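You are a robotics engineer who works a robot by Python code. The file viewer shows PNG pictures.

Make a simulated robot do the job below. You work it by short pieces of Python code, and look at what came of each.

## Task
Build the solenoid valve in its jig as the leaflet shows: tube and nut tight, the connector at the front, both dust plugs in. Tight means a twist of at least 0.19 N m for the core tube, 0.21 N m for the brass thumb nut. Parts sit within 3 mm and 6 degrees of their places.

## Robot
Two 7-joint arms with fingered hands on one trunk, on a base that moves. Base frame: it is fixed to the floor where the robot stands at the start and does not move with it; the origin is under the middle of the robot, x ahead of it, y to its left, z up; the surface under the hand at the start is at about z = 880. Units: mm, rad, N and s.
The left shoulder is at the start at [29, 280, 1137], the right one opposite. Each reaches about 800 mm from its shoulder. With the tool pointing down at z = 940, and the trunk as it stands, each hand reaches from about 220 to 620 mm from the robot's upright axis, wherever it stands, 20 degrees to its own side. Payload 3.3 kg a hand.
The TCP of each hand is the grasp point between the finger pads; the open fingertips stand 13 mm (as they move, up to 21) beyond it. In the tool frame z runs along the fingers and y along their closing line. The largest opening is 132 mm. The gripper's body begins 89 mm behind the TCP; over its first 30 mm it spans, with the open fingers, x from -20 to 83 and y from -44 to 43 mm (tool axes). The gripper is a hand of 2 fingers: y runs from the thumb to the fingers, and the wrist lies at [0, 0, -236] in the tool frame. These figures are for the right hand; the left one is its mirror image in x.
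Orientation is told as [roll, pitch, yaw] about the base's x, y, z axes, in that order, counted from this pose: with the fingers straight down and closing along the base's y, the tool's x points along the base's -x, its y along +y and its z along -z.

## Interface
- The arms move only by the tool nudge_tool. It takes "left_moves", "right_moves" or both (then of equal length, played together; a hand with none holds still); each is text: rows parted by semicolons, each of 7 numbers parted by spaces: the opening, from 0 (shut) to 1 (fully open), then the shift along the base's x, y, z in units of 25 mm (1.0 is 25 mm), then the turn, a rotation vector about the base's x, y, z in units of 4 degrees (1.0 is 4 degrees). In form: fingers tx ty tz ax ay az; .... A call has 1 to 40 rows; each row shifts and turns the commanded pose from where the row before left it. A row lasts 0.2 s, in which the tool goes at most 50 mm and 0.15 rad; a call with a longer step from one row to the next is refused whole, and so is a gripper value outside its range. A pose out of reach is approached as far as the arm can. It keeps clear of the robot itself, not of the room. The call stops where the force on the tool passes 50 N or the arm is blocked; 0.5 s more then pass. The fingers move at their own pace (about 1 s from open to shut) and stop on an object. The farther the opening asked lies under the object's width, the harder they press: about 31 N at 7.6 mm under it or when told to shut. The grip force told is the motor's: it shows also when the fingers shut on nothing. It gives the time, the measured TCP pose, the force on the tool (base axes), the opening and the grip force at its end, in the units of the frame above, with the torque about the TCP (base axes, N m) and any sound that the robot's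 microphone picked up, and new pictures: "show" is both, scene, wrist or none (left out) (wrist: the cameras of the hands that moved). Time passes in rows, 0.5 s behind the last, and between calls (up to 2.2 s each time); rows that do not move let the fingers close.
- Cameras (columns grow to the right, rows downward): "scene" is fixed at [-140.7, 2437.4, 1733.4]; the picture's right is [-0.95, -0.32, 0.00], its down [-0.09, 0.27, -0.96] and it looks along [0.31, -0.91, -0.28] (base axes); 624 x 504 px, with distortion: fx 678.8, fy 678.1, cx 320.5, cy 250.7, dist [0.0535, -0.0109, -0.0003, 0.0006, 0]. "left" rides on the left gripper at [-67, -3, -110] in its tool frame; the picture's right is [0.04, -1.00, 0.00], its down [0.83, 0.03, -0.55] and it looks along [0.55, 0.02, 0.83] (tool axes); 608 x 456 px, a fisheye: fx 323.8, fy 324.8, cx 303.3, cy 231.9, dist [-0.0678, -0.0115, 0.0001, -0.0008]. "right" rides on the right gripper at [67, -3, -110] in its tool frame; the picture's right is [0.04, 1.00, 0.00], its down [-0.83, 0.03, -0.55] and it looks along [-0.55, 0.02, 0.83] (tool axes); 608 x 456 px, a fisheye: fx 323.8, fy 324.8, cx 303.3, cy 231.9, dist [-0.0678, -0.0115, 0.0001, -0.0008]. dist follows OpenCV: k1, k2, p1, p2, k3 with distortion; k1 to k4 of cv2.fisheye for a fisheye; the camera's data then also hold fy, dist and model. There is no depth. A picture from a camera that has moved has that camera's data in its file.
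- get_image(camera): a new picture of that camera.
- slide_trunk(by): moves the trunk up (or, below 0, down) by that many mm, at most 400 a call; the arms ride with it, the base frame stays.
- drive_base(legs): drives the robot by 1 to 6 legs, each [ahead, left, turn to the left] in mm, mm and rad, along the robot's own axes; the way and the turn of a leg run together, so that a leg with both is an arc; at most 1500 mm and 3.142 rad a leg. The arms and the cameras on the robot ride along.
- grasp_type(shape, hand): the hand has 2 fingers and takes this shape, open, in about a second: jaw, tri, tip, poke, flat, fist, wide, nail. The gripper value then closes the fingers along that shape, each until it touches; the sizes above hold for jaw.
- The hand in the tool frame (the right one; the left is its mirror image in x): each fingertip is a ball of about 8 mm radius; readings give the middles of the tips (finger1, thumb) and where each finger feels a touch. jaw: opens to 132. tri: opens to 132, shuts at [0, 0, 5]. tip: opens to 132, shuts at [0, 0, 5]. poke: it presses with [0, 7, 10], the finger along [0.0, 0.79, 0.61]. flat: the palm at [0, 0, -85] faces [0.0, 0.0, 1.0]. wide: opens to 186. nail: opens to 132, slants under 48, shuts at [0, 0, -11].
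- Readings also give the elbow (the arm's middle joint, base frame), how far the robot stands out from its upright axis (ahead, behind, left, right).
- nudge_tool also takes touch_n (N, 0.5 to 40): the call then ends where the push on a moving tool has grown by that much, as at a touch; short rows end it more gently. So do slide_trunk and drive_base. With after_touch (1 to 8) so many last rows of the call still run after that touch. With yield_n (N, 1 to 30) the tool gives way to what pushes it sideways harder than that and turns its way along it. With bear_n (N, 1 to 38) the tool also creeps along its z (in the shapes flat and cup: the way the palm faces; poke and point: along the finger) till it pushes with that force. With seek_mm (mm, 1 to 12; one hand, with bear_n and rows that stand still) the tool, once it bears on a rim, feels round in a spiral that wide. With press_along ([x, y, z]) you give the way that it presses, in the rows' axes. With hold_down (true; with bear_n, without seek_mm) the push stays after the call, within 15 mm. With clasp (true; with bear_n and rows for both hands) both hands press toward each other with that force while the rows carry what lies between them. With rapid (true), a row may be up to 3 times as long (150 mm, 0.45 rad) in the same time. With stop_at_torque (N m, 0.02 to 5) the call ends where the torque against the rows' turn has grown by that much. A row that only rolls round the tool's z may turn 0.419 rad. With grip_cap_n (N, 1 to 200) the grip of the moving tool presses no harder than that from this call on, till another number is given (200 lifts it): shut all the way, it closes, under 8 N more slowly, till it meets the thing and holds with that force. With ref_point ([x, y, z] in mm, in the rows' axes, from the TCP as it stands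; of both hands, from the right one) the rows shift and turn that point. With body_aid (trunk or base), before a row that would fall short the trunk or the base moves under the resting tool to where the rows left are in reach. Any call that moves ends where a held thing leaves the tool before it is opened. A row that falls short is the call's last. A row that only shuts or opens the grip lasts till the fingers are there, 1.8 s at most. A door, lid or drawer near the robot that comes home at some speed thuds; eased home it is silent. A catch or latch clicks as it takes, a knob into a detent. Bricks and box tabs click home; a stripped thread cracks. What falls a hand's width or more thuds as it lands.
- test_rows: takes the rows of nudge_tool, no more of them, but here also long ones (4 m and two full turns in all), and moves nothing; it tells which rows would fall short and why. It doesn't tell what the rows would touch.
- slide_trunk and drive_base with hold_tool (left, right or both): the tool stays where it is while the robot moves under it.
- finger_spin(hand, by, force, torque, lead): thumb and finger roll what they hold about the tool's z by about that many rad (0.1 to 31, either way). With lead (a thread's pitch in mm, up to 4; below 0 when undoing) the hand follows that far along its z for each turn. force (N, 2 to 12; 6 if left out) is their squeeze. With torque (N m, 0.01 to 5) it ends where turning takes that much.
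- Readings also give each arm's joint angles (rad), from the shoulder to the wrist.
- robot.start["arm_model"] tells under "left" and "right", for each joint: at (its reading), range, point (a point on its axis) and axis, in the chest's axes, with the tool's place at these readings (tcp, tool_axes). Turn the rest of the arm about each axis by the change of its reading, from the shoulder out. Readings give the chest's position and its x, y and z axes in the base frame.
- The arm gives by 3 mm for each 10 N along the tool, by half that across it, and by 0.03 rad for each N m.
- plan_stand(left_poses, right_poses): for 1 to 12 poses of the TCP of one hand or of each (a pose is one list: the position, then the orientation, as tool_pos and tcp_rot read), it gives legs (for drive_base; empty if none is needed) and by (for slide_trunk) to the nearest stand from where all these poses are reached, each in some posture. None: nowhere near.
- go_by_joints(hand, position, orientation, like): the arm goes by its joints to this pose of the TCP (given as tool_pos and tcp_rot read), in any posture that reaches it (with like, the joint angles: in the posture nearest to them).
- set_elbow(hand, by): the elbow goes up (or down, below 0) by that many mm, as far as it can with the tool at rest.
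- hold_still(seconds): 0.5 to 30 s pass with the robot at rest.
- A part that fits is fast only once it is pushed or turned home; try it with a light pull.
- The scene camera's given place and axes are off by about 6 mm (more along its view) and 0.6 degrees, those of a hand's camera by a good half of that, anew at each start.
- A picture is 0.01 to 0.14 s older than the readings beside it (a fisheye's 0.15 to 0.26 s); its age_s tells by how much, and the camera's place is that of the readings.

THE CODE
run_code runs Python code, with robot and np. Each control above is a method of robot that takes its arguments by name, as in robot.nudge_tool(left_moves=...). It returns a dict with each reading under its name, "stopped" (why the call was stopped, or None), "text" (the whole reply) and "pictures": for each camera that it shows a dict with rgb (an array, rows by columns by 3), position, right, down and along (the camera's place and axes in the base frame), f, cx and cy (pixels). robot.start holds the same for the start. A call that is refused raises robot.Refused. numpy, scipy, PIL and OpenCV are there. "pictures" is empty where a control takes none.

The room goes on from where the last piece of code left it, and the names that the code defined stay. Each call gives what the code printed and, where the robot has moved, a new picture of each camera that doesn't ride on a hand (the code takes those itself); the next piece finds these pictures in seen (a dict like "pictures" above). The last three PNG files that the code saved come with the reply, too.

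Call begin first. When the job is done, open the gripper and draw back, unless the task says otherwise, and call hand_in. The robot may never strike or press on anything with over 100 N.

Request:
begin()

```text
The code runs in /workdir/runs/start0.
time: 0.0
left_tool_pos: [382.6, 239.6, 1151.4]
left_tcp_rot: [0.0, 0.001, 0.001]
left_ft_force: [-0.2, -0.7, 0.7]
left_wrist_torque: [0.03, 0.0, 0.02]
left_gripper_width: 132.2
left_gripper_force: 0.0
left_shape: jaw
left_fingertips: [[0.2, 74.0, 5.3], [0.2, -75.2, 5.0]]
left_joint angles: [2.772, 0.119, -2.464, 1.347, -1.454, 1.223, -2.412]
left_elbow: [166.7, 296.7, 1393.0]
right_tool_pos: [392.9, -118.1, 1128.8]
right_tcp_rot: [-0.002, 0.0, 0.0]
right_ft_force: [0.6, 0.5, 0.0]
right_wrist_torque: [0.03, 0.01, -0.04]
right_gripper_width: 131.9
right_gripper_force: 0.1
right_shape: jaw
right_fingertips: [[-0.6, 74.5, 5.0], [0.2, -74.0, 4.7]]
right_joint angles: [2.63, -0.129, -2.26, 1.145, -1.466, 1.222, 0.948]
right_elbow: [195.7, -218.9, 1372.2]
trunk travel left (down, up): [-419.0, 342.0]
robot x, y, heading: [0.4, 2.5, 0.002]
stands out: [474.0, 280.0, 368.0, 338.0]
chest position: [12.8, 1.3, 1136.4]
chest axes: [[0.9989, 0.0, -0.0477], [0.0, 1.0, -0.0006], [0.0477, 0.0006, 0.9989]]
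at 0 s; pictures: scene
```

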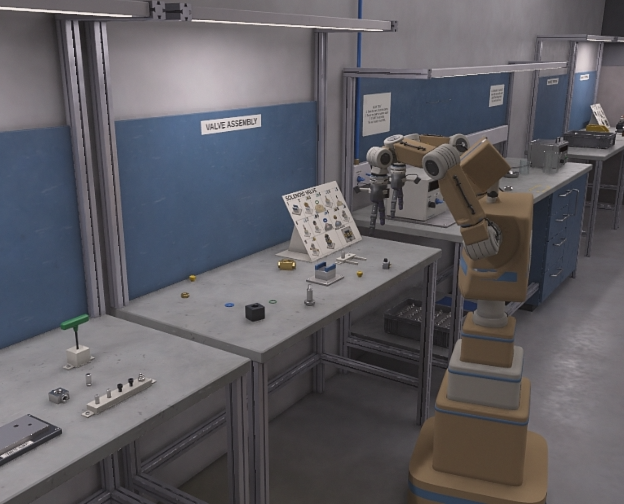

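```python
from PIL import Image
import cv2, json
print(robot.start.keys())
print(robot.start["arm_model"])
def save(p,name,scale=1):
    im=Image.fromarray(p['rgb'])
    if scale!=1: im=im.resize((int(im.width*scale),int(im.height*scale)),Image.LANCZOS)
    im.save(name)
l=robot.get_image(camera='left'); r=robot.get_image(camera='right')
print(l.keys()); print(l['text'])
L=l['pictures']['left']; R=r['pictures']['right']
print({k:v for k,v in L.items() if k!='rgb'})
save(L,'l.png',2); save(R,'r.png',2)
S=robot.start['pictures']['scene']
Image.fromarray(S['rgb'][170:350,160:440]).resize((1400,900),Image.LANCZOS).save('s.png')
```

```text
dict_keys(['stopped', 'text', 'time', 'left_tool_pos', 'left_tcp_rot', 'left_ft_force', 'left_wrist_torque', 'left_gripper_width', 'left_gripper_force', 'left_shape', 'left_fingertips', 'left_joint angles', 'left_elbow', 'right_tool_pos', 'right_tcp_rot', 'right_ft_force', 'right_wrist_torque', 'right_gripper_width', 'right_gripper_force', 'right_shape', 'right_fingertips', 'right_joint angles', 'right_elbow', 'trunk travel left (down, up)', 'robot x, y, heading', 'stands out', 'chest position', 'chest axes', 'pictures', 'arm_model'])
{'left': {'at': [2.77193, 0.11851, -2.4651, 1.34774, -1.45368, 1.224, -2.4117], 'range': [[-1.15192, 2.96706], [-0.40143, 2.56563], [-2.56563, 2.56563], [0.03491, 2.51327], [-1.46608, 1.46608], [-2.00713, 2.00713], [-3.00197, 3.00197]], 'point': [[16.0, 213.5, 0.9], [16.0, 279.6, 1.0], [47.0, 289.8, 82.0], [140.8, 296.2, 265.0], [307.2, 188.5, 292.0], [352.7, 238.2, 270.2], [355.4, 238.2, 215.3]], 'axis': [[0.0, -1.0, -0.0006], [-0.9337, -0.0002, 0.358], [-0.3554, -0.1177, -0.9273], [0.5516, 0.7745, -0.3097], [-0.1797, -0.2523, -0.9508], [-0.7445, 0.6667, -0.0362], [-0.0496, -0.0011, 0.9988]], 'slides': [False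, False, False, False, False, False, False], 'tcp': [364.4, 238.4, 34.1], 'tool_axes': [[-0.9988, -0.0002, -0.0496], [-0.0003, 1.0, 0.0011], [0.0496, 0.0011, -0.9988]]}, 'right': {'at': [2.63056, -0.12898, -2.26003, 1.14563, -1.46677, 1.22208, 0.94702], 'range': [[-1.15192, 2.96706], [-0.40143, 2.56563], [-2.56563, 2.56563], [0.03491, 2.51327], [-1.46608, 1.46608], [-2.00713, 2.00713], [-3.00197, 3.00197]], 'point': [[16.0, -214.8, 0.7], [16.0, -280.9, 0.7], [58.1, -269.7, 76.4], [170.7, -221.9, 241.9], [308.1, -79.0, 268.3], [363.3, -117.8, 246.9], [366.0, -117.9, 192.0]], 'axis': [[0.0, -1.0, -0.0006], [0.8739, 0.0003, -0.4861], [0.482, 0.1281, 0.8667], [-0.7142, 0.6305, 0.304], [0.2297, -0.1991, 0.9527], [0.5835, 0.8116, 0.0289], [0.0502, -0.0005, -0.9987]], 'slides': [False, False, False, False, False, False, False], 'tcp': [375.1, -118.0, 10.8], 'tool_axes': [[-0.9987, 0.0, -0.0502], [0.0, 1.0, -0.0005], [0.0502, -0.0005, -0.9987]]}}
dict_keys(['stopped', 'text', 'taken', 'pictures'])
taken
{'position': array([ 450. ,  236.9, 1261.6]), 'right': array([-4.170e-02, -9.992e-01, -2.000e-04]), 'down': array([-0.8313,  0.0346,  0.5548]), 'along': array([-0.5542,  0.0233, -0.832 ]), 'f': 323.8, 'cx': 303.3, 'cy': 231.9, 'fy': 324.8, 'dist': array([-0.0678, -0.0115,  0.0001, -0.0008]), 'model': 'fisheye', 'age_s': 0.21}
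at 0 s; pictures: l.png, r.png, s.png
```

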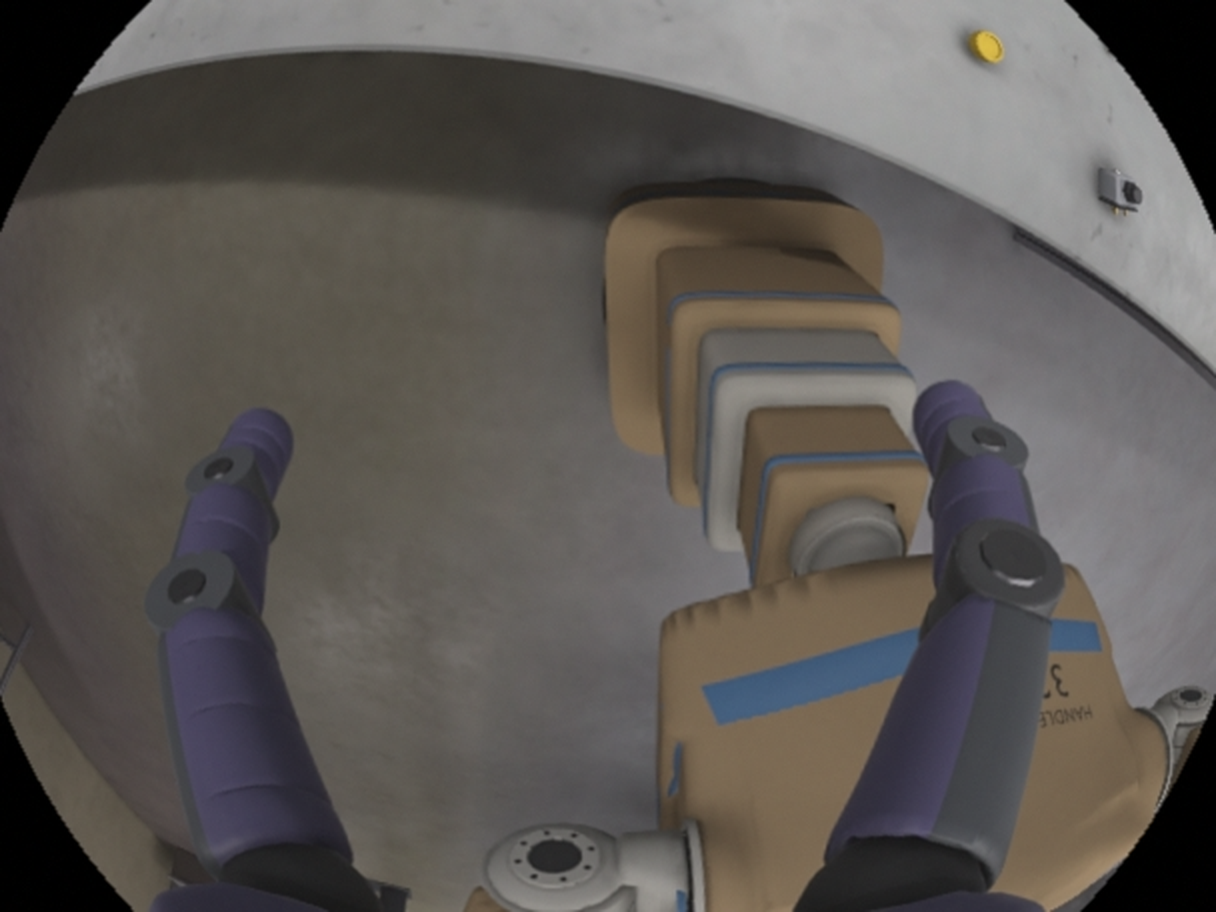

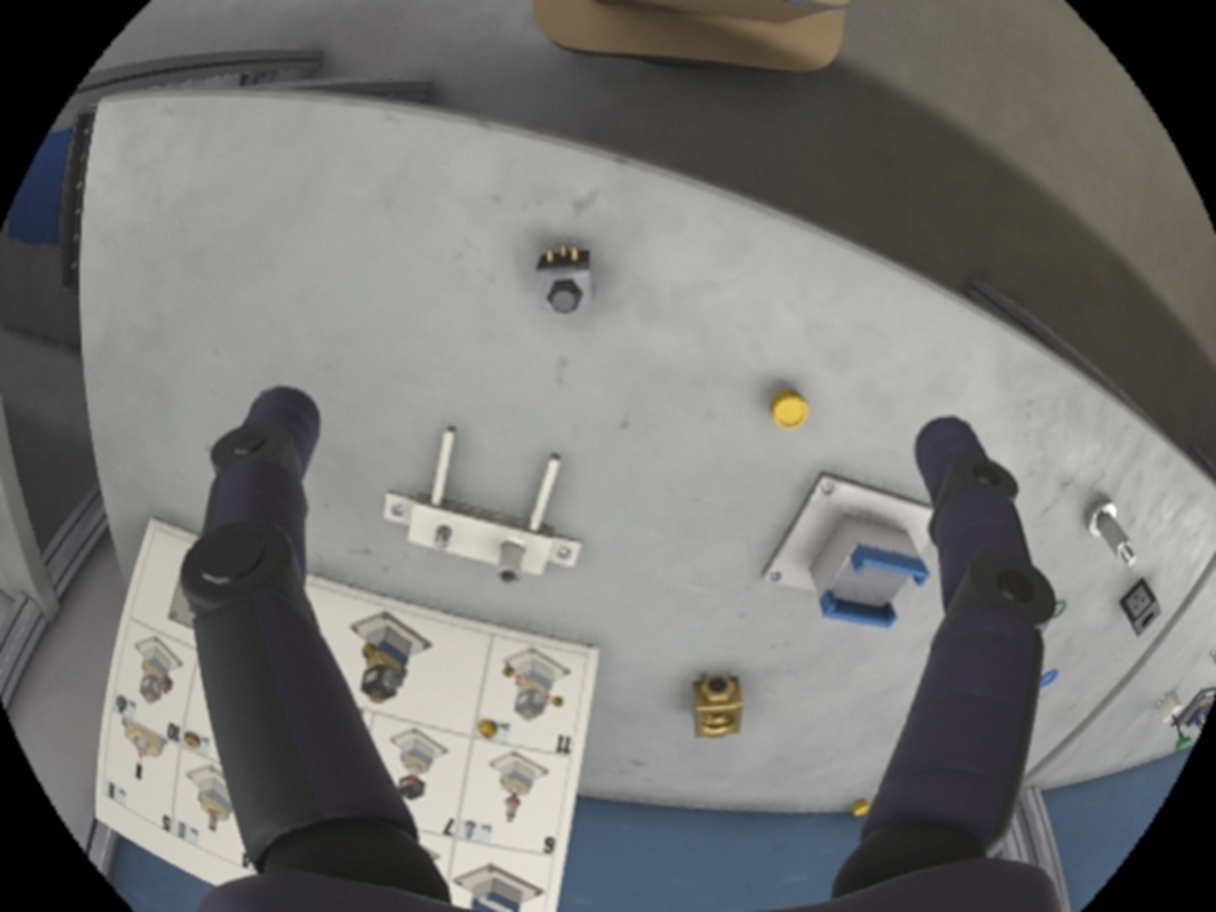

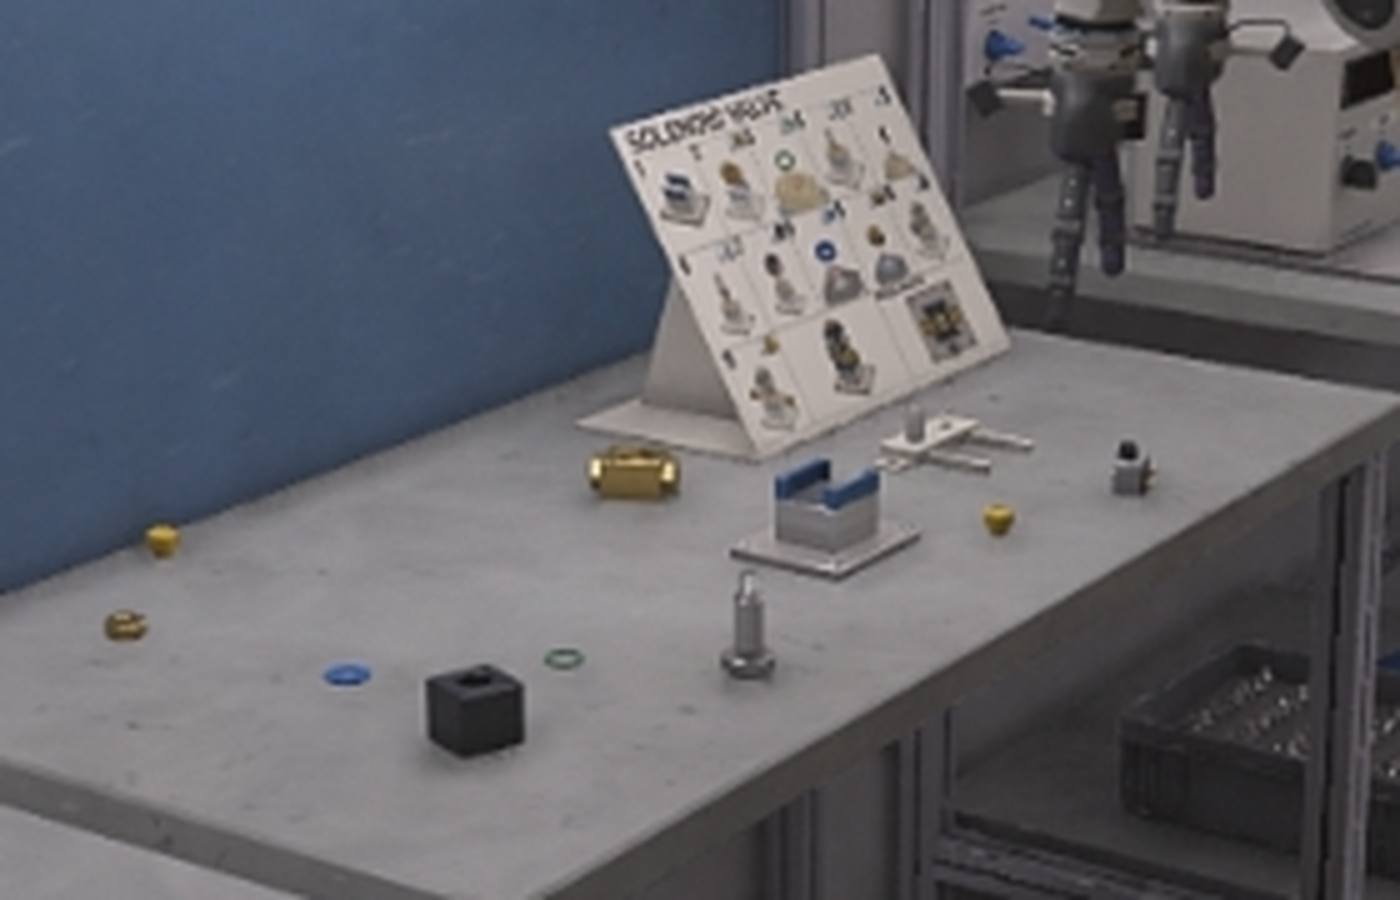

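```python
from scipy.spatial.transform import Rotation as Rot
import time, pickle
np.set_printoptions(precision=2,suppress=True,linewidth=160)
def Kmat(p): return np.array([[p['f'],0,p['cx']],[0,p.get('fy',p['f']),p['cy']],[0,0,1.]])
def Rc(p):
    M=np.array([p['right'],p['down'],p['along']],float).T
    u,s,vt=np.linalg.svd(M); return u@vt
def ray(p,uv):
    uv=np.array(uv,float).reshape(-1,2)
    if p.get('model')=='fisheye':
        x=(uv[:,0]-p['cx'])/p['f']; y=(uv[:,1]-p['cy'])/p['fy']
        rd=np.hypot(x,y); k=p['dist']; th=rd.copy()
        for i in range(20):
            f=th*(1+k[0]*th**2+k[1]*th**4+k[2]*th**6+k[3]*th**8)-rd
            df=1+3*k[0]*th**2+5*k[1]*th**4+7*k[2]*th**6+9*k[3]*th**8
            th-=f/df
        s=np.sin(th)/np.maximum(rd,1e-9)
        d=np.stack([x*s,y*s,np.cos(th)],1)
    else:
        q=cv2.undistortPoints(uv.reshape(-1,1,2),Kmat(p),np.array(p['dist'],float)).reshape(-1,2)
        d=np.c_[q,np.ones(len(q))]; d/=np.linalg.norm(d,axis=1,keepdims=True)
    return d@Rc(p).T
def onz(p,uv,z):
    d=ray(p,uv); c=np.array(p['position'],float)
    t=(z-c[2])/d[:,2]; return (c+d*t[:,None]).squeeze()
def proj(p,P):
    P=np.array(P,float).reshape(-1,3); q=(P-np.array(p['position']))@Rc(p)
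    if p.get('model')=='fisheye':
        r=np.hypot(q[:,0],q[:,1]); th=np.arctan2(r,q[:,2]); k=p['dist']
        rd=th*(1+k[0]*th**2+k[1]*th**4+k[2]*th**6+k[3]*th**8)
        rd=np.where(th>1.45,10,rd)
        s=rd/np.maximum(r,1e-9)
        return np.stack([p['cx']+p['f']*q[:,0]*s,p['cy']+p['fy']*q[:,1]*s],1).squeeze()
    return cv2.projectPoints(q,np.zeros(3),np.zeros(3),Kmat(p),np.array(p['dist'],float))[0].reshape(-1,2).squeeze()
def tri(obs):
    A=np.zeros((3,3));b=np.zeros(3)
    for p,uv in obs:
        d=ray(p,uv)[0];M=np.eye(3)-np.outer(d,d);A+=M;b+=M@np.array(p['position'])
    X=np.linalg.solve(A,b)
    return X,[float(np.round(np.linalg.norm(proj(p,X)-np.array(uv)),1)) for p,uv in obs]
def sc(u,v): return (160+u/5-0.4,170+v/5-0.4)
for n,(u,v) in dict(conn=(565,275),plugA=(790,410),jig=(868,585),body=(718,705),tube=(1103,517),coil=(1140,605),oring=(1060,608),washer=(1047,678),plugB=(861,807),holder=(480,535),lf1=(598,648),lf2=(155,519),edge1=(100,98),edge2=(620,157),edge3=(1100,385)).items():
    print(n,onz(R,(u/2,v/2),885))
print()
for n,(u,v) in dict(conn=(1132,480),plugA=(998,522),jig=(828,540),body=(633,485),tube=(748,668),coil=(476,730),oring=(564,659),washer=(347,675),plugB=(163,545),nut=(125,628),lf1=(762,455),lf2=(1010,350)).items():
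    print(n,onz(S,sc(u,v),885))
print(tri([(R,(395,205)),(L,(493.5,23)),(S,sc(998,515))]))
print(tri([(R,(299,324)),(S,sc(762,455))]))
print(tri([(R,(77,259.5)),(S,sc(1010,350))]))
```

```text
conn [ 432.56 -138.96  885.  ]
plugA [512.79   5.48 885.  ]
jig [668.59 109.2  885.  ]
body [828.78   7.22 885.  ]
tube [599.51 368.82 885.  ]
coil [741.96 568.02 885.  ]
oring [721.16 378.54 885.  ]
washer [852.14 447.59 885.  ]
plugB [1121.33  272.12  885.  ]
holder [ 624.18 -198.8   885.  ]
lf1 [ 743.61 -109.74  885.  ]
lf2 [ 635.95 -514.65  885.  ]
edge1 [ 260.32 -487.47  885.  ]
edge2 [ 362.33 -111.14  885.  ]
edge3 [466.43 282.41 885.  ]

conn [ 460.52 -183.53  885.  ]
plugA [535.61 -41.32 885.  ]
jig [649.53  44.67 885.  ]
body [846.09 -38.56 885.  ]
tube [614.2  330.38 885.  ]
coil [747.55 498.64 885.  ]
oring [743.61 355.17 885.  ]
washer [875.01 432.78 885.  ]
plugB [1136.04  221.73  885.  ]
nut [1069.63  397.42  885.  ]
lf1 [ 773.32 -151.52  885.  ]
lf2 [ 663.46 -542.35  885.  ]
(array([513.79,   0.39, 902.5 ]), [7.4, 2.5, 2.7])
(array([ 752.22, -109.92,  890.88]), [5.8, 2.4])
(array([ 650.99, -525.07,  883.43]), [5.5, 2.2])
at 0 s; pictures: none, as the robot has not moved
```

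```python
R0=np.diag([-1.,1,-1])
st=dict(robot.start)
grip={'left':1.0,'right':1.0}
def upd(r):
    for k,v in r.items():
        if k!='pictures': st[k]=v
    return r
def rpy2R(rpy): return Rot.from_euler('xyz',rpy).as_matrix()@R0
def R2rpy(M): return Rot.from_matrix(M@R0).as_euler('xyz')
def ori(yaw=0,pitch=0,roll=0): return rpy2R(np.radians([roll,pitch,yaw]))
def pos(h): return np.array(st[h+'_tool_pos'],float)
def rot(h): return rpy2R(st[h+'_tcp_rot'])
def rowstr(rows): return '; '.join(' '.join('%.4f'%x for x in r) for r in rows)
def mkrows(g,d,rv,n): return [[g,*(np.array(d)/25/n),*(np.degrees(rv)/4/n)] for i in range(n)]
def plan(h,p=None,M=None,g=None,step=30,astep=0.12,p0=None,M0=None):
    g=grip[h] if g is None else g
    p0=pos(h) if p0 is None else p0; M0=rot(h) if M0 is None else M0
    d=np.zeros(3) if p is None else np.array(p,float)-p0
    rv=np.zeros(3) if M is None else Rot.from_matrix(M@M0.T).as_rotvec()
    n=int(max(1,np.ceil(np.linalg.norm(d)/step),np.ceil(np.linalg.norm(rv)/astep)))
    return mkrows(g,d,rv,n)
def rep(h,r=None):
    s='%s t=%.1f pos=%s rpy=%s F=%s T=%s w=%.1f gf=%.1f'%(h,st['time'],pos(h),np.degrees(st[h+'_tcp_rot']),st[h+'_ft_force'],st[h+'_wrist_torque'],st[h+'_gripper_width'],st[h+'_gripper_force'])
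    if r is not None:
        if r.get('stopped'): s+=' STOP: '+str(r['stopped'])
        known=set(robot.start.keys())
        ex={k:v for k,v in r.items() if k not in known}
        if ex: s+=' '+str(ex)
    print(s)
def run(h,rows,quiet=False,**kw):
    r=None
    for i in range(0,len(rows),40):
        r=upd(robot.nudge_tool(**{h+'_moves':rowstr(rows[i:i+40])},**kw))
        grip[h]=rows[min(i+39,len(rows)-1)][0]
        if r.get('stopped'): break
    if not quiet or r.get('stopped'): rep(h,r)
    return r
def move(h,p=None,M=None,g=None,step=30,astep=0.12,quiet=False,still=0,**kw):
    rows=plan(h,p,M,g,step,astep)
    rows+=[[rows[-1][0],0,0,0,0,0,0]]*still
    return run(h,rows,quiet,**kw)
def test(h,p=None,M=None):
    rows=plan(h,p,M)
    if len(rows)>40: rows=plan(h,p,M,step=60,astep=0.25)
    r=robot.test_rows(**{h+'_moves':rowstr(rows)}); print(r['text']); return r
pics={}
def snap(h,name=None):
    p=robot.get_image(camera=h)['pictures'][h]
    if h!='scene': p['tcp']=pos(h); p['R']=rot(h)
    if name: pics[name]=p
    return p
def virt(p,center,up,size=900,fov=40,w=None):
    "pinhole re-render looking at 3D point"
    c=np.array(p['position'],float); z=np.array(center,float)-c; z/=np.linalg.norm(z)
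    up=np.array(up,float); y=-(up-z*(up@z)); y/=np.linalg.norm(y); x=np.cross(y,z)
    W=w or size; f=size/2/np.tan(np.radians(fov/2))
    u,v=np.meshgrid(np.arange(W)-W/2,np.arange(size)-size/2)
    D=u[...,None]*x+v[...,None]*y+f*z
    uv=proj(p,c+D.reshape(-1,3)).reshape(size,W,2).astype(np.float32)
    im=cv2.remap(p['rgb'],uv[...,0],uv[...,1],cv2.INTER_CUBIC)
    return dict(rgb=im,position=c,right=x,down=y,along=z,f=f,fy=f,cx=W/2,cy=size/2,dist=np.zeros(5))
M=ori(-15,-27)
test('right',[590,-285,1100],M)
```

```text
every row is in reach
right fingertips at the last pose, as now bent (base frame): [[609.0, -213.0, 1095.0], [571.0, -356.0, 1095.0]]
at 0 s; pictures: scene
```

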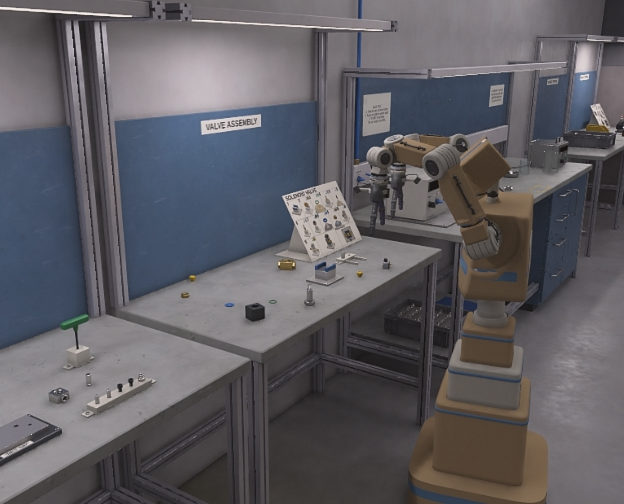

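```python
r=move('right',[600,-290,1110],ori(-15,-27),still=2)
p=snap('right','lf0')
Image.fromarray(p['rgb'][::-1,::-1]).resize((1216,912),Image.LANCZOS).save('a.png')
print(st['right_joint angles'])
```

```text
right t=3.2 pos=[ 597.2 -288.8 1110.4] rpy=[  0.   -26.99 -14.84] F=[-0.3, 0.2, 0.2] T=[-0.02, -0.03, 0.01] w=131.9 gf=0.1 {'left_mean force': [0.2, 0.01, -0.1], 'right_mean force': [0.03, -0.06, 0.03], "right joints allow a turn about the tool's z of": [2.269, -4.014]}
[2.393, 0.105, -2.473, 0.902, -1.138, 0.686, 1.026]
at 3 s; pictures: scene, a.png
```

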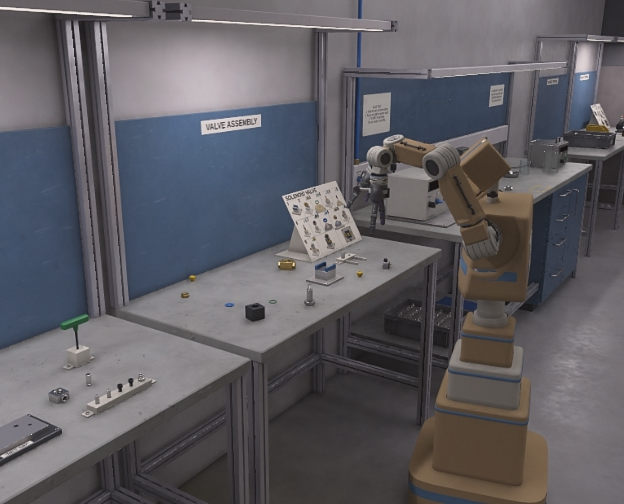

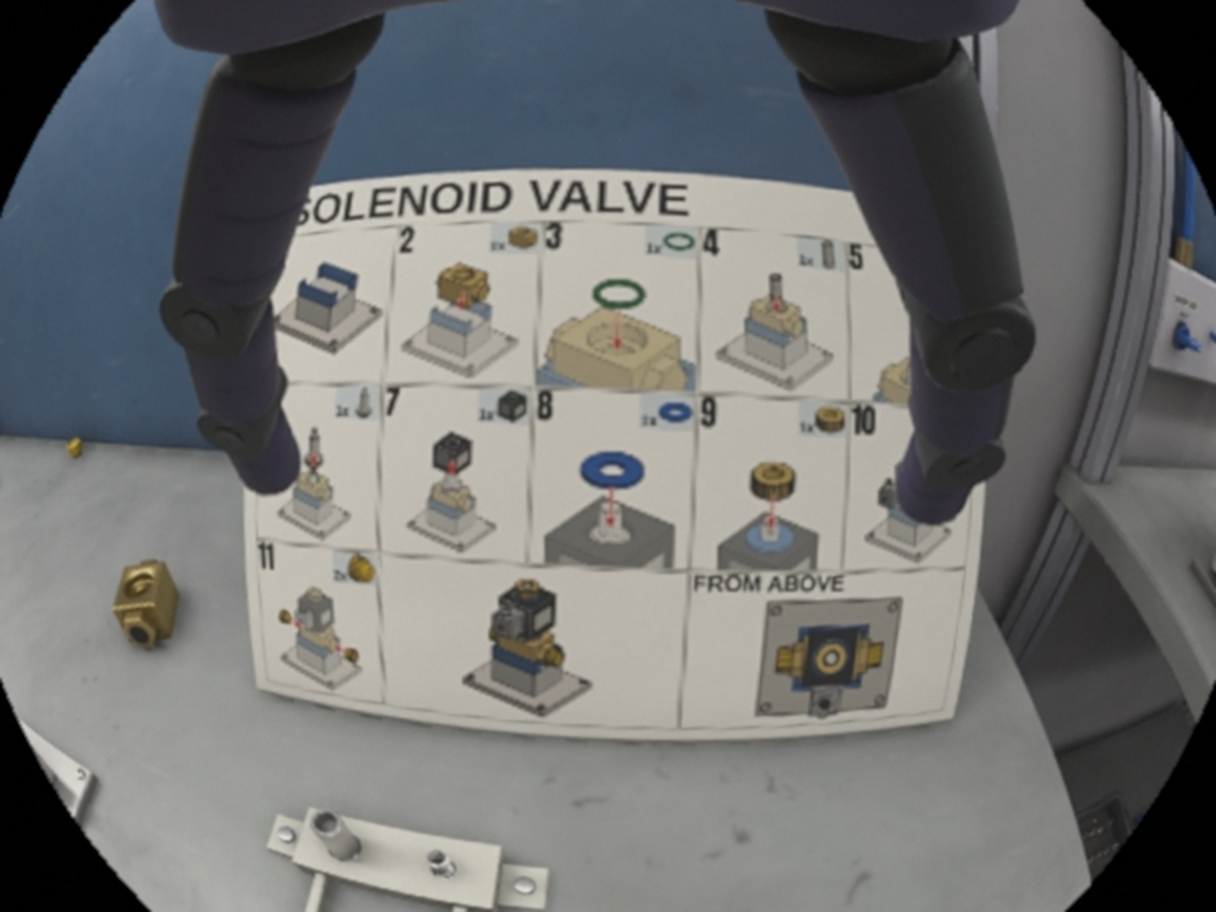

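```python
def fl(u,v): return (607-(u/2-0.25),455-(v/2-0.25))
def n2(u,v): return (u/2-0.25,v/2-0.25)
p=pics['lf0']
print(tri([(R,n2(598,648)),(p,fl(258,688))]))
print(tri([(R,n2(155,519)),(p,fl(955,718))]))
print('plug icon',tri([(R,n2(487,729)),(p,fl(361,569))]))
print('nut icon',tri([(R,n2(194,740)),(p,fl(830,419))]))
print('body',tri([(R,n2(718,686)),(p,fl(140,634))]))
print('plugB',tri([(R,n2(861,807)),(p,fl(75,447))]))
print('plunger',tri([(R,n2(508,576)),(p,fl(326,823))]))
print('spring',tri([(R,n2(440,543)),(p,fl(437,859))]))
print('screw',tri([(R,n2(565,552)),(p,fl(286,833))]),tri([(R,n2(398,509)),(p,fl(525,885))]))
```

```text
(array([ 728.98, -110.36,  897.21]), [0.2, 0.3])
(array([ 622.03, -499.53,  900.12]), [0.6, 0.9])
plug icon (array([ 747.48, -194.31,  970.14]), [0.5, 0.8])
nut icon (array([ 712.49, -418.3 , 1051.39]), [0.4, 0.6])
body (array([767.01,  -6.52, 906.37]), [0.4, 0.5])
plugB (array([1080.06,  251.22,  902.59]), [0.1, 0.1])
plunger (array([ 618.05, -172.61,  932.05]), [0.0, 0.0])
spring (array([ 604.54, -219.46,  918.91]), [0.4, 0.6])
screw (array([ 629.47, -136.64,  893.79]), [0.6, 0.9]) (array([ 596.69, -254.34,  895.  ]), [0.6, 0.9])
at 3 s; pictures: none, as the robot has not moved
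```

```python
CAM={'right':np.array([67,-3,-110.]),'left':np.array([-67,-3,-110.])}
B=np.array([675.5,-305,898]); a=np.radians(25)
e1=np.array([0.964,-0.265,0]); lu=np.array([-0.265,-0.964,0]); lv=e1*np.sin(a)+np.array([0,0,np.cos(a)]); ln=np.cross(lu,lv)
print(ln)
Ml=ori(-15.4,-31)
def lfpose(u,v,d=190): 
    c=B+lu*u+lv*v+ln*d
    return c-Ml@CAM['right']
for u,v in [(0,190),(130,190),(-130,190),(130,70),(-130,70)]:
    print(lfpose(u,v)); test('right',lfpose(u,v),Ml)
```

```text
[-0.87  0.24  0.42]
[ 697.69 -308.05 1090.68]
right hand would fall short: row 2, 3, 4 (row 2: joint 3 at its end (1 is at the shoulder); short by 24.0 mm and 0.017 rad; the last pose is in reach with the trunk moved by 50.0 mm; with body_aid the robot looks for a place from which the rows are in reach)
right fingertips at the last pose, as now bent (base frame): [[720.0, -238.0, 1086.0], [681.0, -381.0, 1086.0]]
[ 663.24 -433.37 1090.68]
right hand would fall short: row 4, 5, 6 (row 4: joint 3 at its end (1 is at the shoulder); short by 21.0 mm and 0.017 rad; another posture of the arm reaches the last pose; with body_aid the robot looks for a place from which the rows are in reach)
right fingertips at the last pose, as now bent (base frame): [[686.0, -363.0, 1086.0], [646.0, -506.0, 1086.0]]
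[ 732.14 -182.73 1090.68]
right hand would fall short: row 2, 3, 4, 5, 6 (row 2: joint 3 at its end (1 is at the shoulder); short by 28.0 mm and 0.017 rad; no clear posture reaches the last pose from here; it does with the base 100.0 mm ahead and 0.0 to the left and the trunk moved by 150.0; it does with the tool turned by [0.209, -0.436, 0.192] rad about the base axes; with body_aid the robot looks for a place from which the rows are in reach)
right fingertips at the last pose, as now bent (base frame): [[755.0, -113.0, 1086.0], [715.0, -255.0, 1086.0]]
[ 614.35 -419.93  981.92]
every row is in reach
right fingertips at the last pose, as now bent (base frame): [[638.0, -350.0, 977.0], [598.0, -492.0, 977.0]]
[ 683.25 -169.29  981.92]
right hand would fall short: row 5, 6, 7 (row 5: joint 3 at its end (1 is at the shoulder); short by 5.0 mm and 0.0 rad; another posture of the arm reaches the last pose; with body_aid the robot looks for a place from which the rows are in reach)
right fingertips at the last pose, as now bent (base frame): [[706.0, -99.0, 977.0], [667.0, -242.0, 977.0]]
at 3 s; pictures: scene
```

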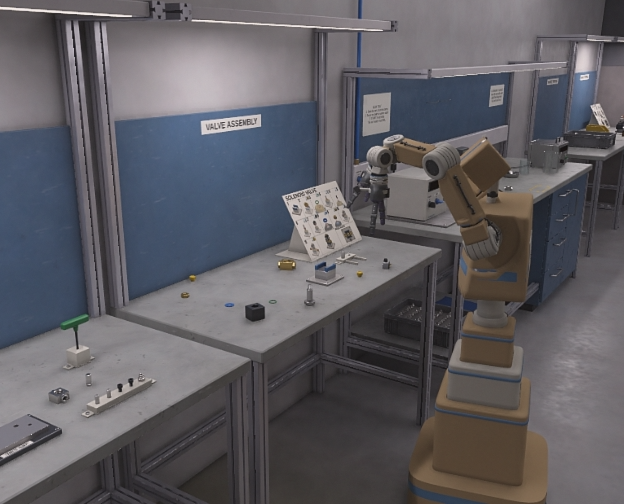

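```python
def pose(p,M): return [float(x) for x in p]+[float(x) for x in R2rpy(M)]
r=robot.plan_stand(right_poses=[pose(lfpose(u,v),Ml) for u,v in [(0,190),(130,190),(-130,190),(130,70),(-130,70)]]); print(r['text'])
r=robot.plan_stand(left_poses=[pose([1080,251,905],ori(-15))]); print(r['text'])
r=robot.plan_stand(left_poses=[pose([1080,251,905],ori(-15,-30))]); print(r['text'])
r=robot.plan_stand(left_poses=[pose([1030,420,905],ori(-15))]); print(r['text'])
# back posts / lamp
c=np.array(S['position'])
def onplane(p,uv,n,d):
    r=ray(p,uv)[0]; c=np.array(p['position']); n=np.array(n); return c+r*(d-c@n)/(r@n)
print(onz(S,(122,305),890),onz(S,(263,352),890),onz(S,(441,249),890))
print(onplane(S,(395,25),lu,onz(S,(441,249),890)@lu),onplane(S,(185,12),lu,onz(S,(263,352),890)@lu))
Image.fromarray(seen['scene']['rgb'][100:504,300:624]).resize((972,1212),Image.LANCZOS).save('s.png')
```

```text
legs: [[150.0, 75.0, 0.0]]
by: 100.0
legs: [[375.0, 450.0, 0.0], [0.0, 0.0, -1.571]]
by: 100.0
legs: [[300.0, 0.0, 0.0], [0.0, 0.0, -1.047]]
by: 0.0
legs: [[375.0, 450.0, 0.0], [0.0, 0.0, -1.047]]
by: 0.0
[1217.51  564.95  890.  ] [603.   764.06 890.  ] [ 282.66 -485.33  890.  ]
[ 538.52 -555.66 1837.75] [ 833.99  700.57 1832.75]
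at 3 s; pictures: scene, s.png
```

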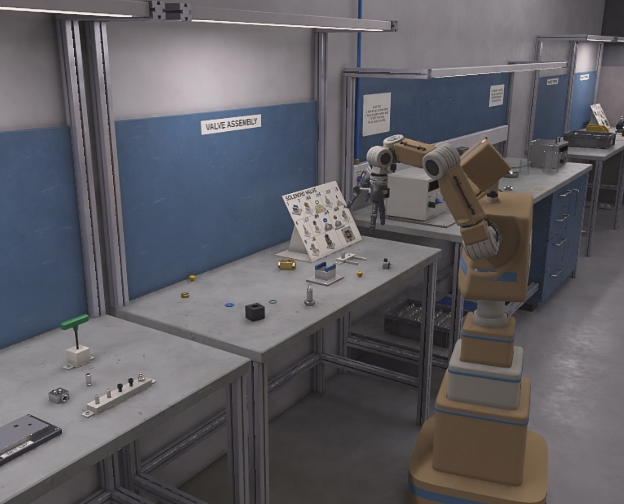

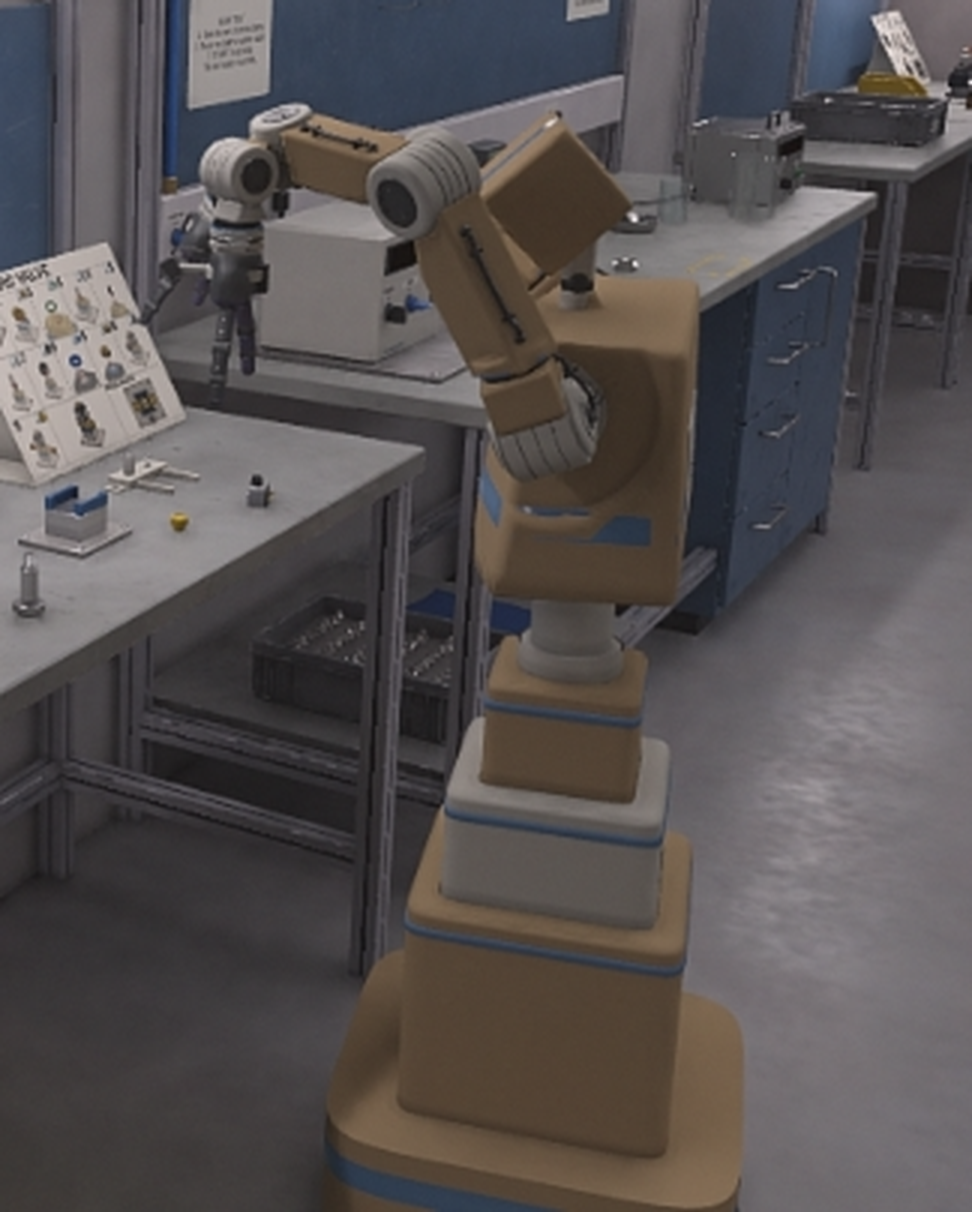

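```python
r=move('right',[470,-230,1110],ori(0,-20))
r=upd(robot.slide_trunk(by=180,hold_tool='both')); print(r['text'])
r=upd(robot.drive_base(legs=[[0,0,-0.265],[120,0,0]])); print(r['text'])
```

```text
right t=4.6 pos=[ 469.1 -231.5 1108.4] rpy=[ -0.17 -20.23  -0.06] F=[0.1, 1.4, -0.8] T=[0.04, 0.03, 0.0] w=131.9 gf=0.0 {"right joints allow a turn about the tool's z of": [1.92, -4.363]}
time: 7.8
left_tool_pos: [383.4, 238.1, 1149.4]
left_tcp_rot: [0.0, 0.002, 0.001]
left_ft_force: [0.0, -0.2, 0.5]
left_wrist_torque: [-0.01, 0.01, 0.01]
left_gripper_width: 132.2
left_gripper_force: 0.0
left_shape: jaw
left_fingertips: [[0.2, 74.0, 5.3], [0.2, -75.2, 5.0]]
left_joint angles: [2.347, 0.452, -2.18, 1.847, -1.168, 0.595, -1.838]
left_elbow: [226.4, 386.7, 1495.4]
right_tool_pos: [469.7, -232.0, 1109.0]
right_tcp_rot: [-0.005, -0.349, -0.002]
right_ft_force: [0.1, 0.0, -0.3]
right_wrist_torque: [0.0, 0.03, 0.0]
right_gripper_width: 131.9
right_gripper_force: 0.0
right_shape: jaw
right_fingertips: [[-0.6, 74.5, 5.0], [0.2, -74.0, 4.7]]
right_joint angles: [2.197, 0.457, -2.178, 1.866, -1.044, 0.096, 1.361]
right_elbow: [252.7, -387.3, 1460.4]
trunk travel left (down, up): [-599.0, 162.0]
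robot x, y, heading: [0.4, 2.5, 0.002]
stands out: [483.0, 280.0, 456.0, 458.0]
chest position: [5.4, 0.4, 1316.8]
chest axes: [[1.0, 0.0, -0.009], [0.0, 1.0, 0.0], [0.009, 0.0, 1.0]]
time: 10.1
left_tool_pos: [551.7, 99.2, 1151.8]
left_tcp_rot: [0.0, 0.005, -0.264]
left_ft_force: [0.2, -0.1, 0.2]
left_wrist_torque: [0.0, 0.04, 0.01]
left_gripper_width: 132.2
left_gripper_force: 0.1
left_shape: jaw
left_fingertips: [[0.2, 74.0, 5.3], [0.2, -75.2, 5.0]]
left_joint angles: [2.356, 0.457, -2.175, 1.861, -1.169, 0.593, -1.831]
left_elbow: [436.3, 284.4, 1498.2]
right_tool_pos: [512.7, -376.9, 1108.6]
right_tcp_rot: [-0.002, -0.349, -0.263]
right_ft_force: [0.0, -0.3, -0.2]
right_wrist_torque: [0.01, 0.02, 0.0]
right_gripper_width: 131.9
right_gripper_force: 0.0
right_shape: jaw
right_fingertips: [[-0.6, 74.5, 5.0], [0.2, -74.0, 4.7]]
right_joint angles: [2.204, 0.463, -2.176, 1.88, -1.047, 0.093, 1.368]
right_elbow: [257.0, -471.8, 1464.1]
trunk travel left (down, up): [-598.0, 163.0]
robot x, y, heading: [115.9, -27.1, -0.259]
stands out: [483.0, 306.0, 457.0, 459.0]
chest position: [127.6, -34.3, 1317.3]
chest axes: [[0.9659, -0.2587, -0.012], [0.2587, 0.966, 0.0], [0.0116, -0.0031, 0.9999]]
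at 10 s; pictures: scene
```

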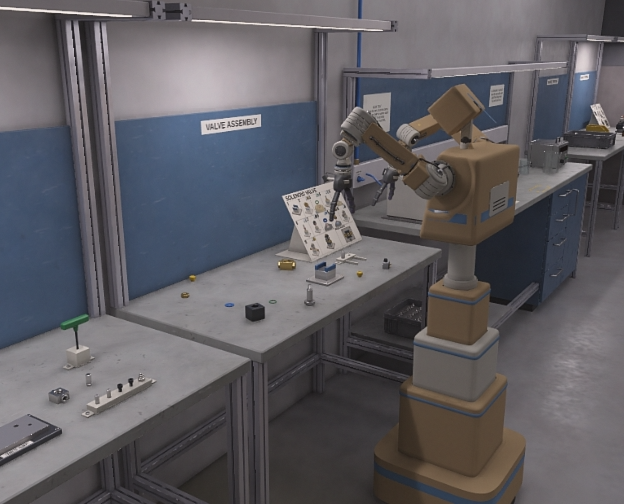

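```python
def ortho(p,origin,ex,ey,w,h,s):
    "image of plane: origin at centre, ex right, ey up, s px/mm"
    u,v=np.meshgrid((np.arange(int(w*s))-w*s/2)/s,(np.arange(int(h*s))-h*s/2)/s)
    P=np.array(origin)+u[...,None]*np.array(ex)-v[...,None]*np.array(ey)
    uv=proj(p,P.reshape(-1,3)).reshape(*u.shape,2).astype(np.float32)
    return cv2.remap(p['rgb'],uv[...,0],uv[...,1],cv2.INTER_CUBIC)
for i,(u,v) in enumerate([(140,195),(0,195),(-130,195)]):
    rr=test('right',lfpose(u,v),Ml)
    if 'every row' not in rr['text']: break
    move('right',lfpose(u,v),Ml,still=2)
    p=snap('right','lfA%d'%i)
    Image.fromarray(ortho(p,B+lu*u+lv*180,lu,lv,220,220,5)).save('a%d.png'%i)
```

```text
every row is in reach
right fingertips at the last pose, as now bent (base frame): [[684.0, -373.0, 1092.0], [645.0, -516.0, 1092.0]]
right t=12.6 pos=[ 661.1 -442.7 1095.3] rpy=[ -0.17 -30.83 -15.07] F=[-1.0, 0.3, -0.2] T=[-0.02, 0.0, 0.01] w=131.9 gf=0.0 {'left_mean force': [-0.08, 0.12, 0.08], 'right_mean force': [0.07, -0.07, 0.02], "right joints allow a turn about the tool's z of": [5.934, -4.189]}
every row is in reach
right fingertips at the last pose, as now bent (base frame): [[723.0, -239.0, 1092.0], [683.0, -381.0, 1092.0]]
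right t=14.9 pos=[ 698.2 -311.2 1096.6] rpy=[  0.06 -31.17 -15.76] F=[-0.5, 1.1, -0.1] T=[0.01, 0.02, 0.01] w=131.9 gf=0.0 {'left_mean force': [-0.05, 0.29, -0.02], 'right_mean force': [0.21, -0.07, -0.01], "right joints allow a turn about the tool's z of": [4.887, -4.363]}
right hand would fall short: row 4, 5 (row 4: the arm would meet the robot's body; short by 20.0 mm and 0.0 rad; no clear posture reaches the last pose from here; it does with the base 71.0 mm ahead and 71.0 to the left; it does with the tool turned by [0.209, -0.436, 0.192] rad about the base axes; with body_aid the robot looks for a place from which the rows are in reach)
right fingertips at the last pose, as now bent (base frame): [[758.0, -111.0, 1090.0], [719.0, -254.0, 1090.0]]
at 15 s; pictures: scene, a0.png, a1.png
```

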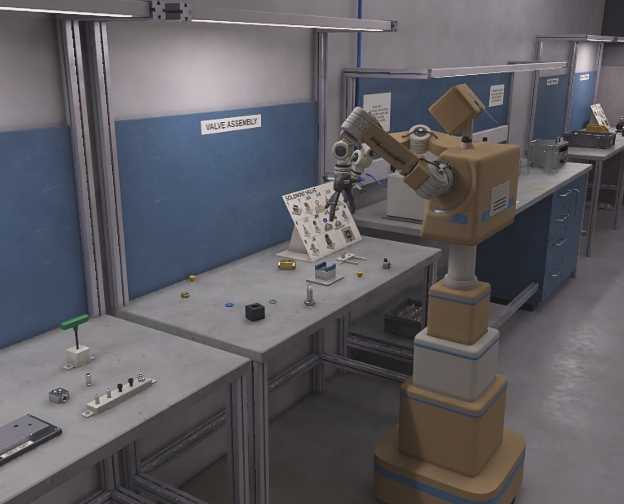

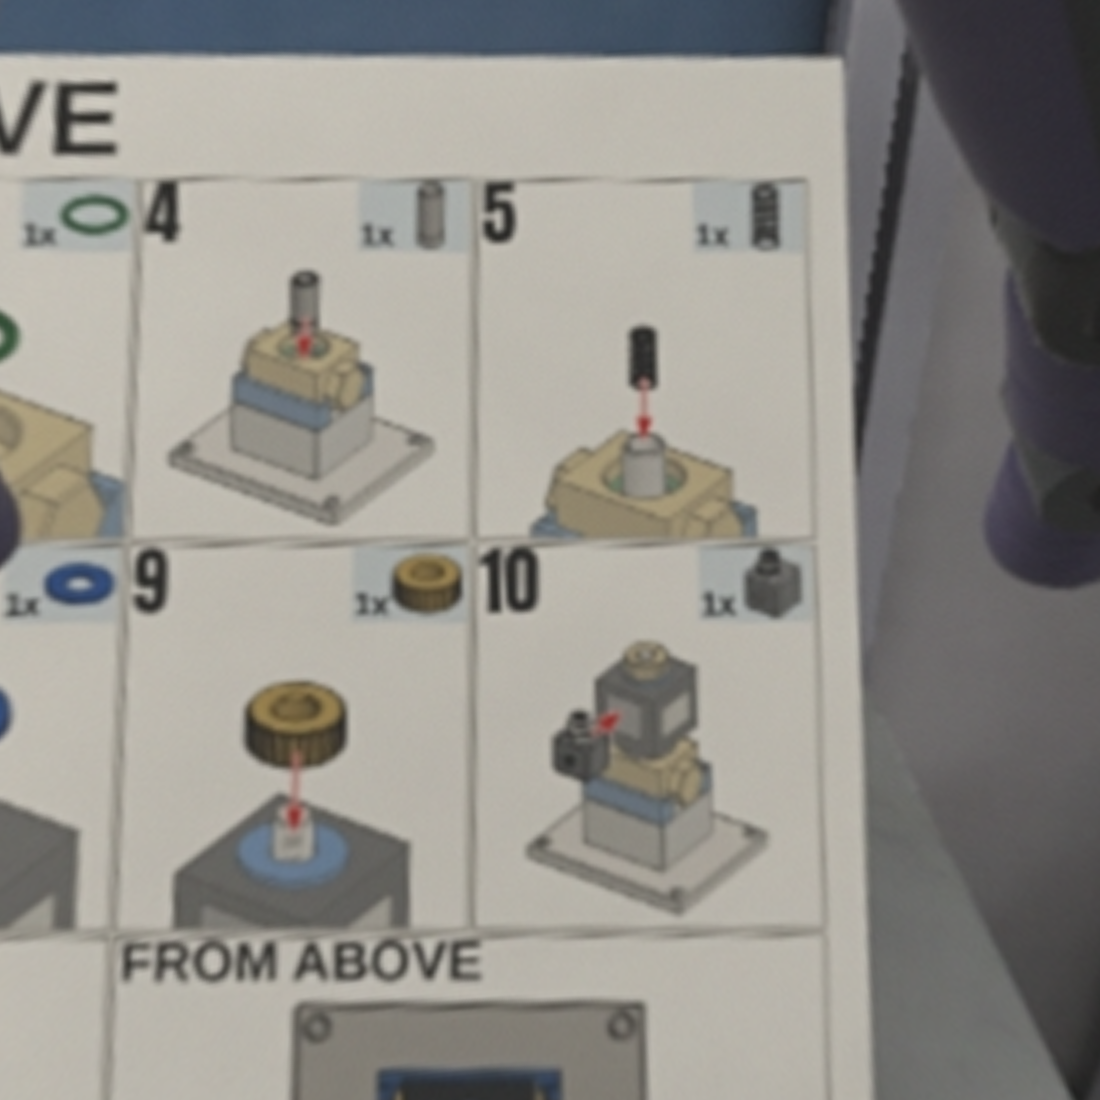

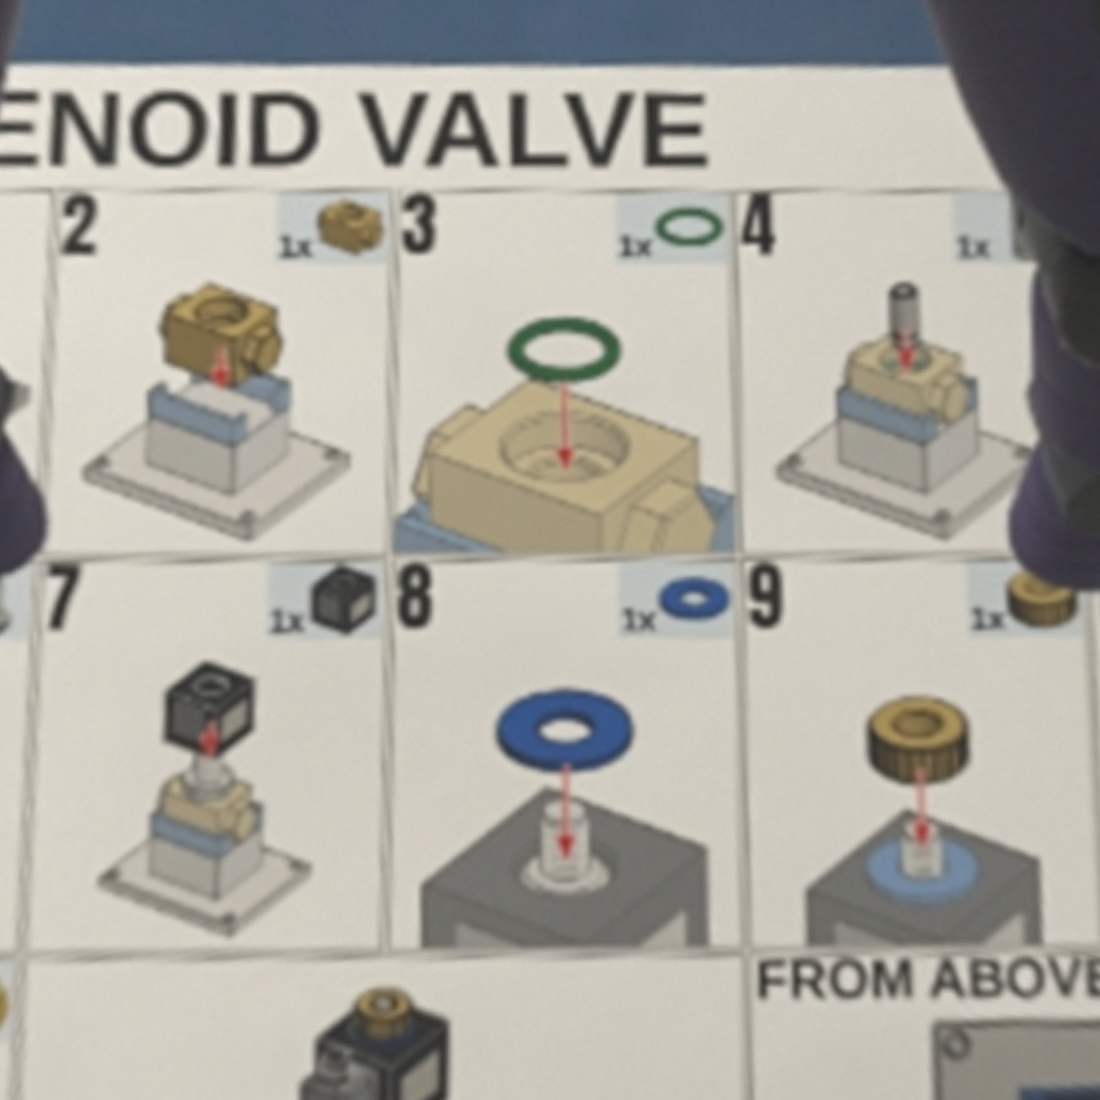

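```python
def campose(h,target,M,d):
    al={'right':np.array([-0.55,0.02,0.83]),'left':np.array([0.55,0.02,0.83])}[h]; al=al/np.linalg.norm(al)
    c=np.array(target)-M@al*d
    return c-M@CAM[h]
views=[(-150,150,ori(5,-31),205),(-60,60,ori(-5,-22),195),(120,60,ori(-15,-22),195)]
for i,(u,v,M,d) in enumerate(views):
    P=campose('right',B+lu*u+lv*v,M,d); 
    tips=[P+M@np.array([0,s*75,5]) for s in (1,-1)]
    print(P,[float((t-B)@ln) for t in tips])
    rr=test('right',P,M)
    if 'every row' not in rr['text']: continue
    move('right',P,M,still=2)
    p=snap('right','lfB%d'%i)
    Image.fromarray(ortho(p,B+lu*u+lv*(v-10),lu,lv,220,260 if i==0 else 140,4 if i==0 else 6)).save('a%d.png'%i)
```

```text
[ 705.77 -184.5  1062.3 ] [91.55494335824386, 44.244353982354035]
every row is in reach
right fingertips at the last pose, as now bent (base frame): [[704.0, -109.0, 1057.0], [717.0, -257.0, 1057.0]]
right t=18.1 pos=[ 706.6 -184.3 1061.8] rpy=[ -0.34 -31.17   4.98] F=[0.1, 0.5, 0.6] T=[0.01, 0.02, 0.01] w=131.9 gf=0.1 {'left_mean force': [0.31, 0.1, -0.21], 'right_mean force': [0.58, 0.08, 0.12], "right joints allow a turn about the tool's z of": [1.745, -1.745]}
[ 658.58 -249.79  985.83] [73.74849500665808, 49.281792905876586]
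every row is in reach
right fingertips at the last pose, as now bent (base frame): [[668.0, -175.0, 981.0], [656.0, -322.0, 980.0]]
right t=19.6 pos=[ 659.5 -247.5  982.9] rpy=[  0.23 -21.89  -4.7 ] F=[0.6, -0.5, 0.9] T=[-0.01, 0.01, 0.0] w=131.9 gf=0.0 {'left_mean force': [0.1, -0.09, -0.33], 'right_mean force': [-0.19, -0.1, -0.25], "right joints allow a turn about the tool's z of": [3.142, -4.189]}
[ 612.46 -413.43  985.83] [62.91981575959916, 62.04040929650955]
every row is in reach
right fingertips at the last pose, as now bent (base frame): [[634.0, -344.0, 984.0], [595.0, -487.0, 984.0]]
right t=22.1 pos=[ 613.1 -414.7  988.8] rpy=[  0.06 -21.94 -15.18] F=[0.2, -0.7, -1.0] T=[-0.03, -0.01, 0.0] w=131.9 gf=0.0 {'left_mean force': [0.08, 0.09, 0.19], 'right_mean force': [0.04, -0.19, 0.11], "right joints allow a turn about the tool's z of": [5.76, -4.189]}
at 22 s; pictures: scene, a0.png, a1.png, a2.png
```

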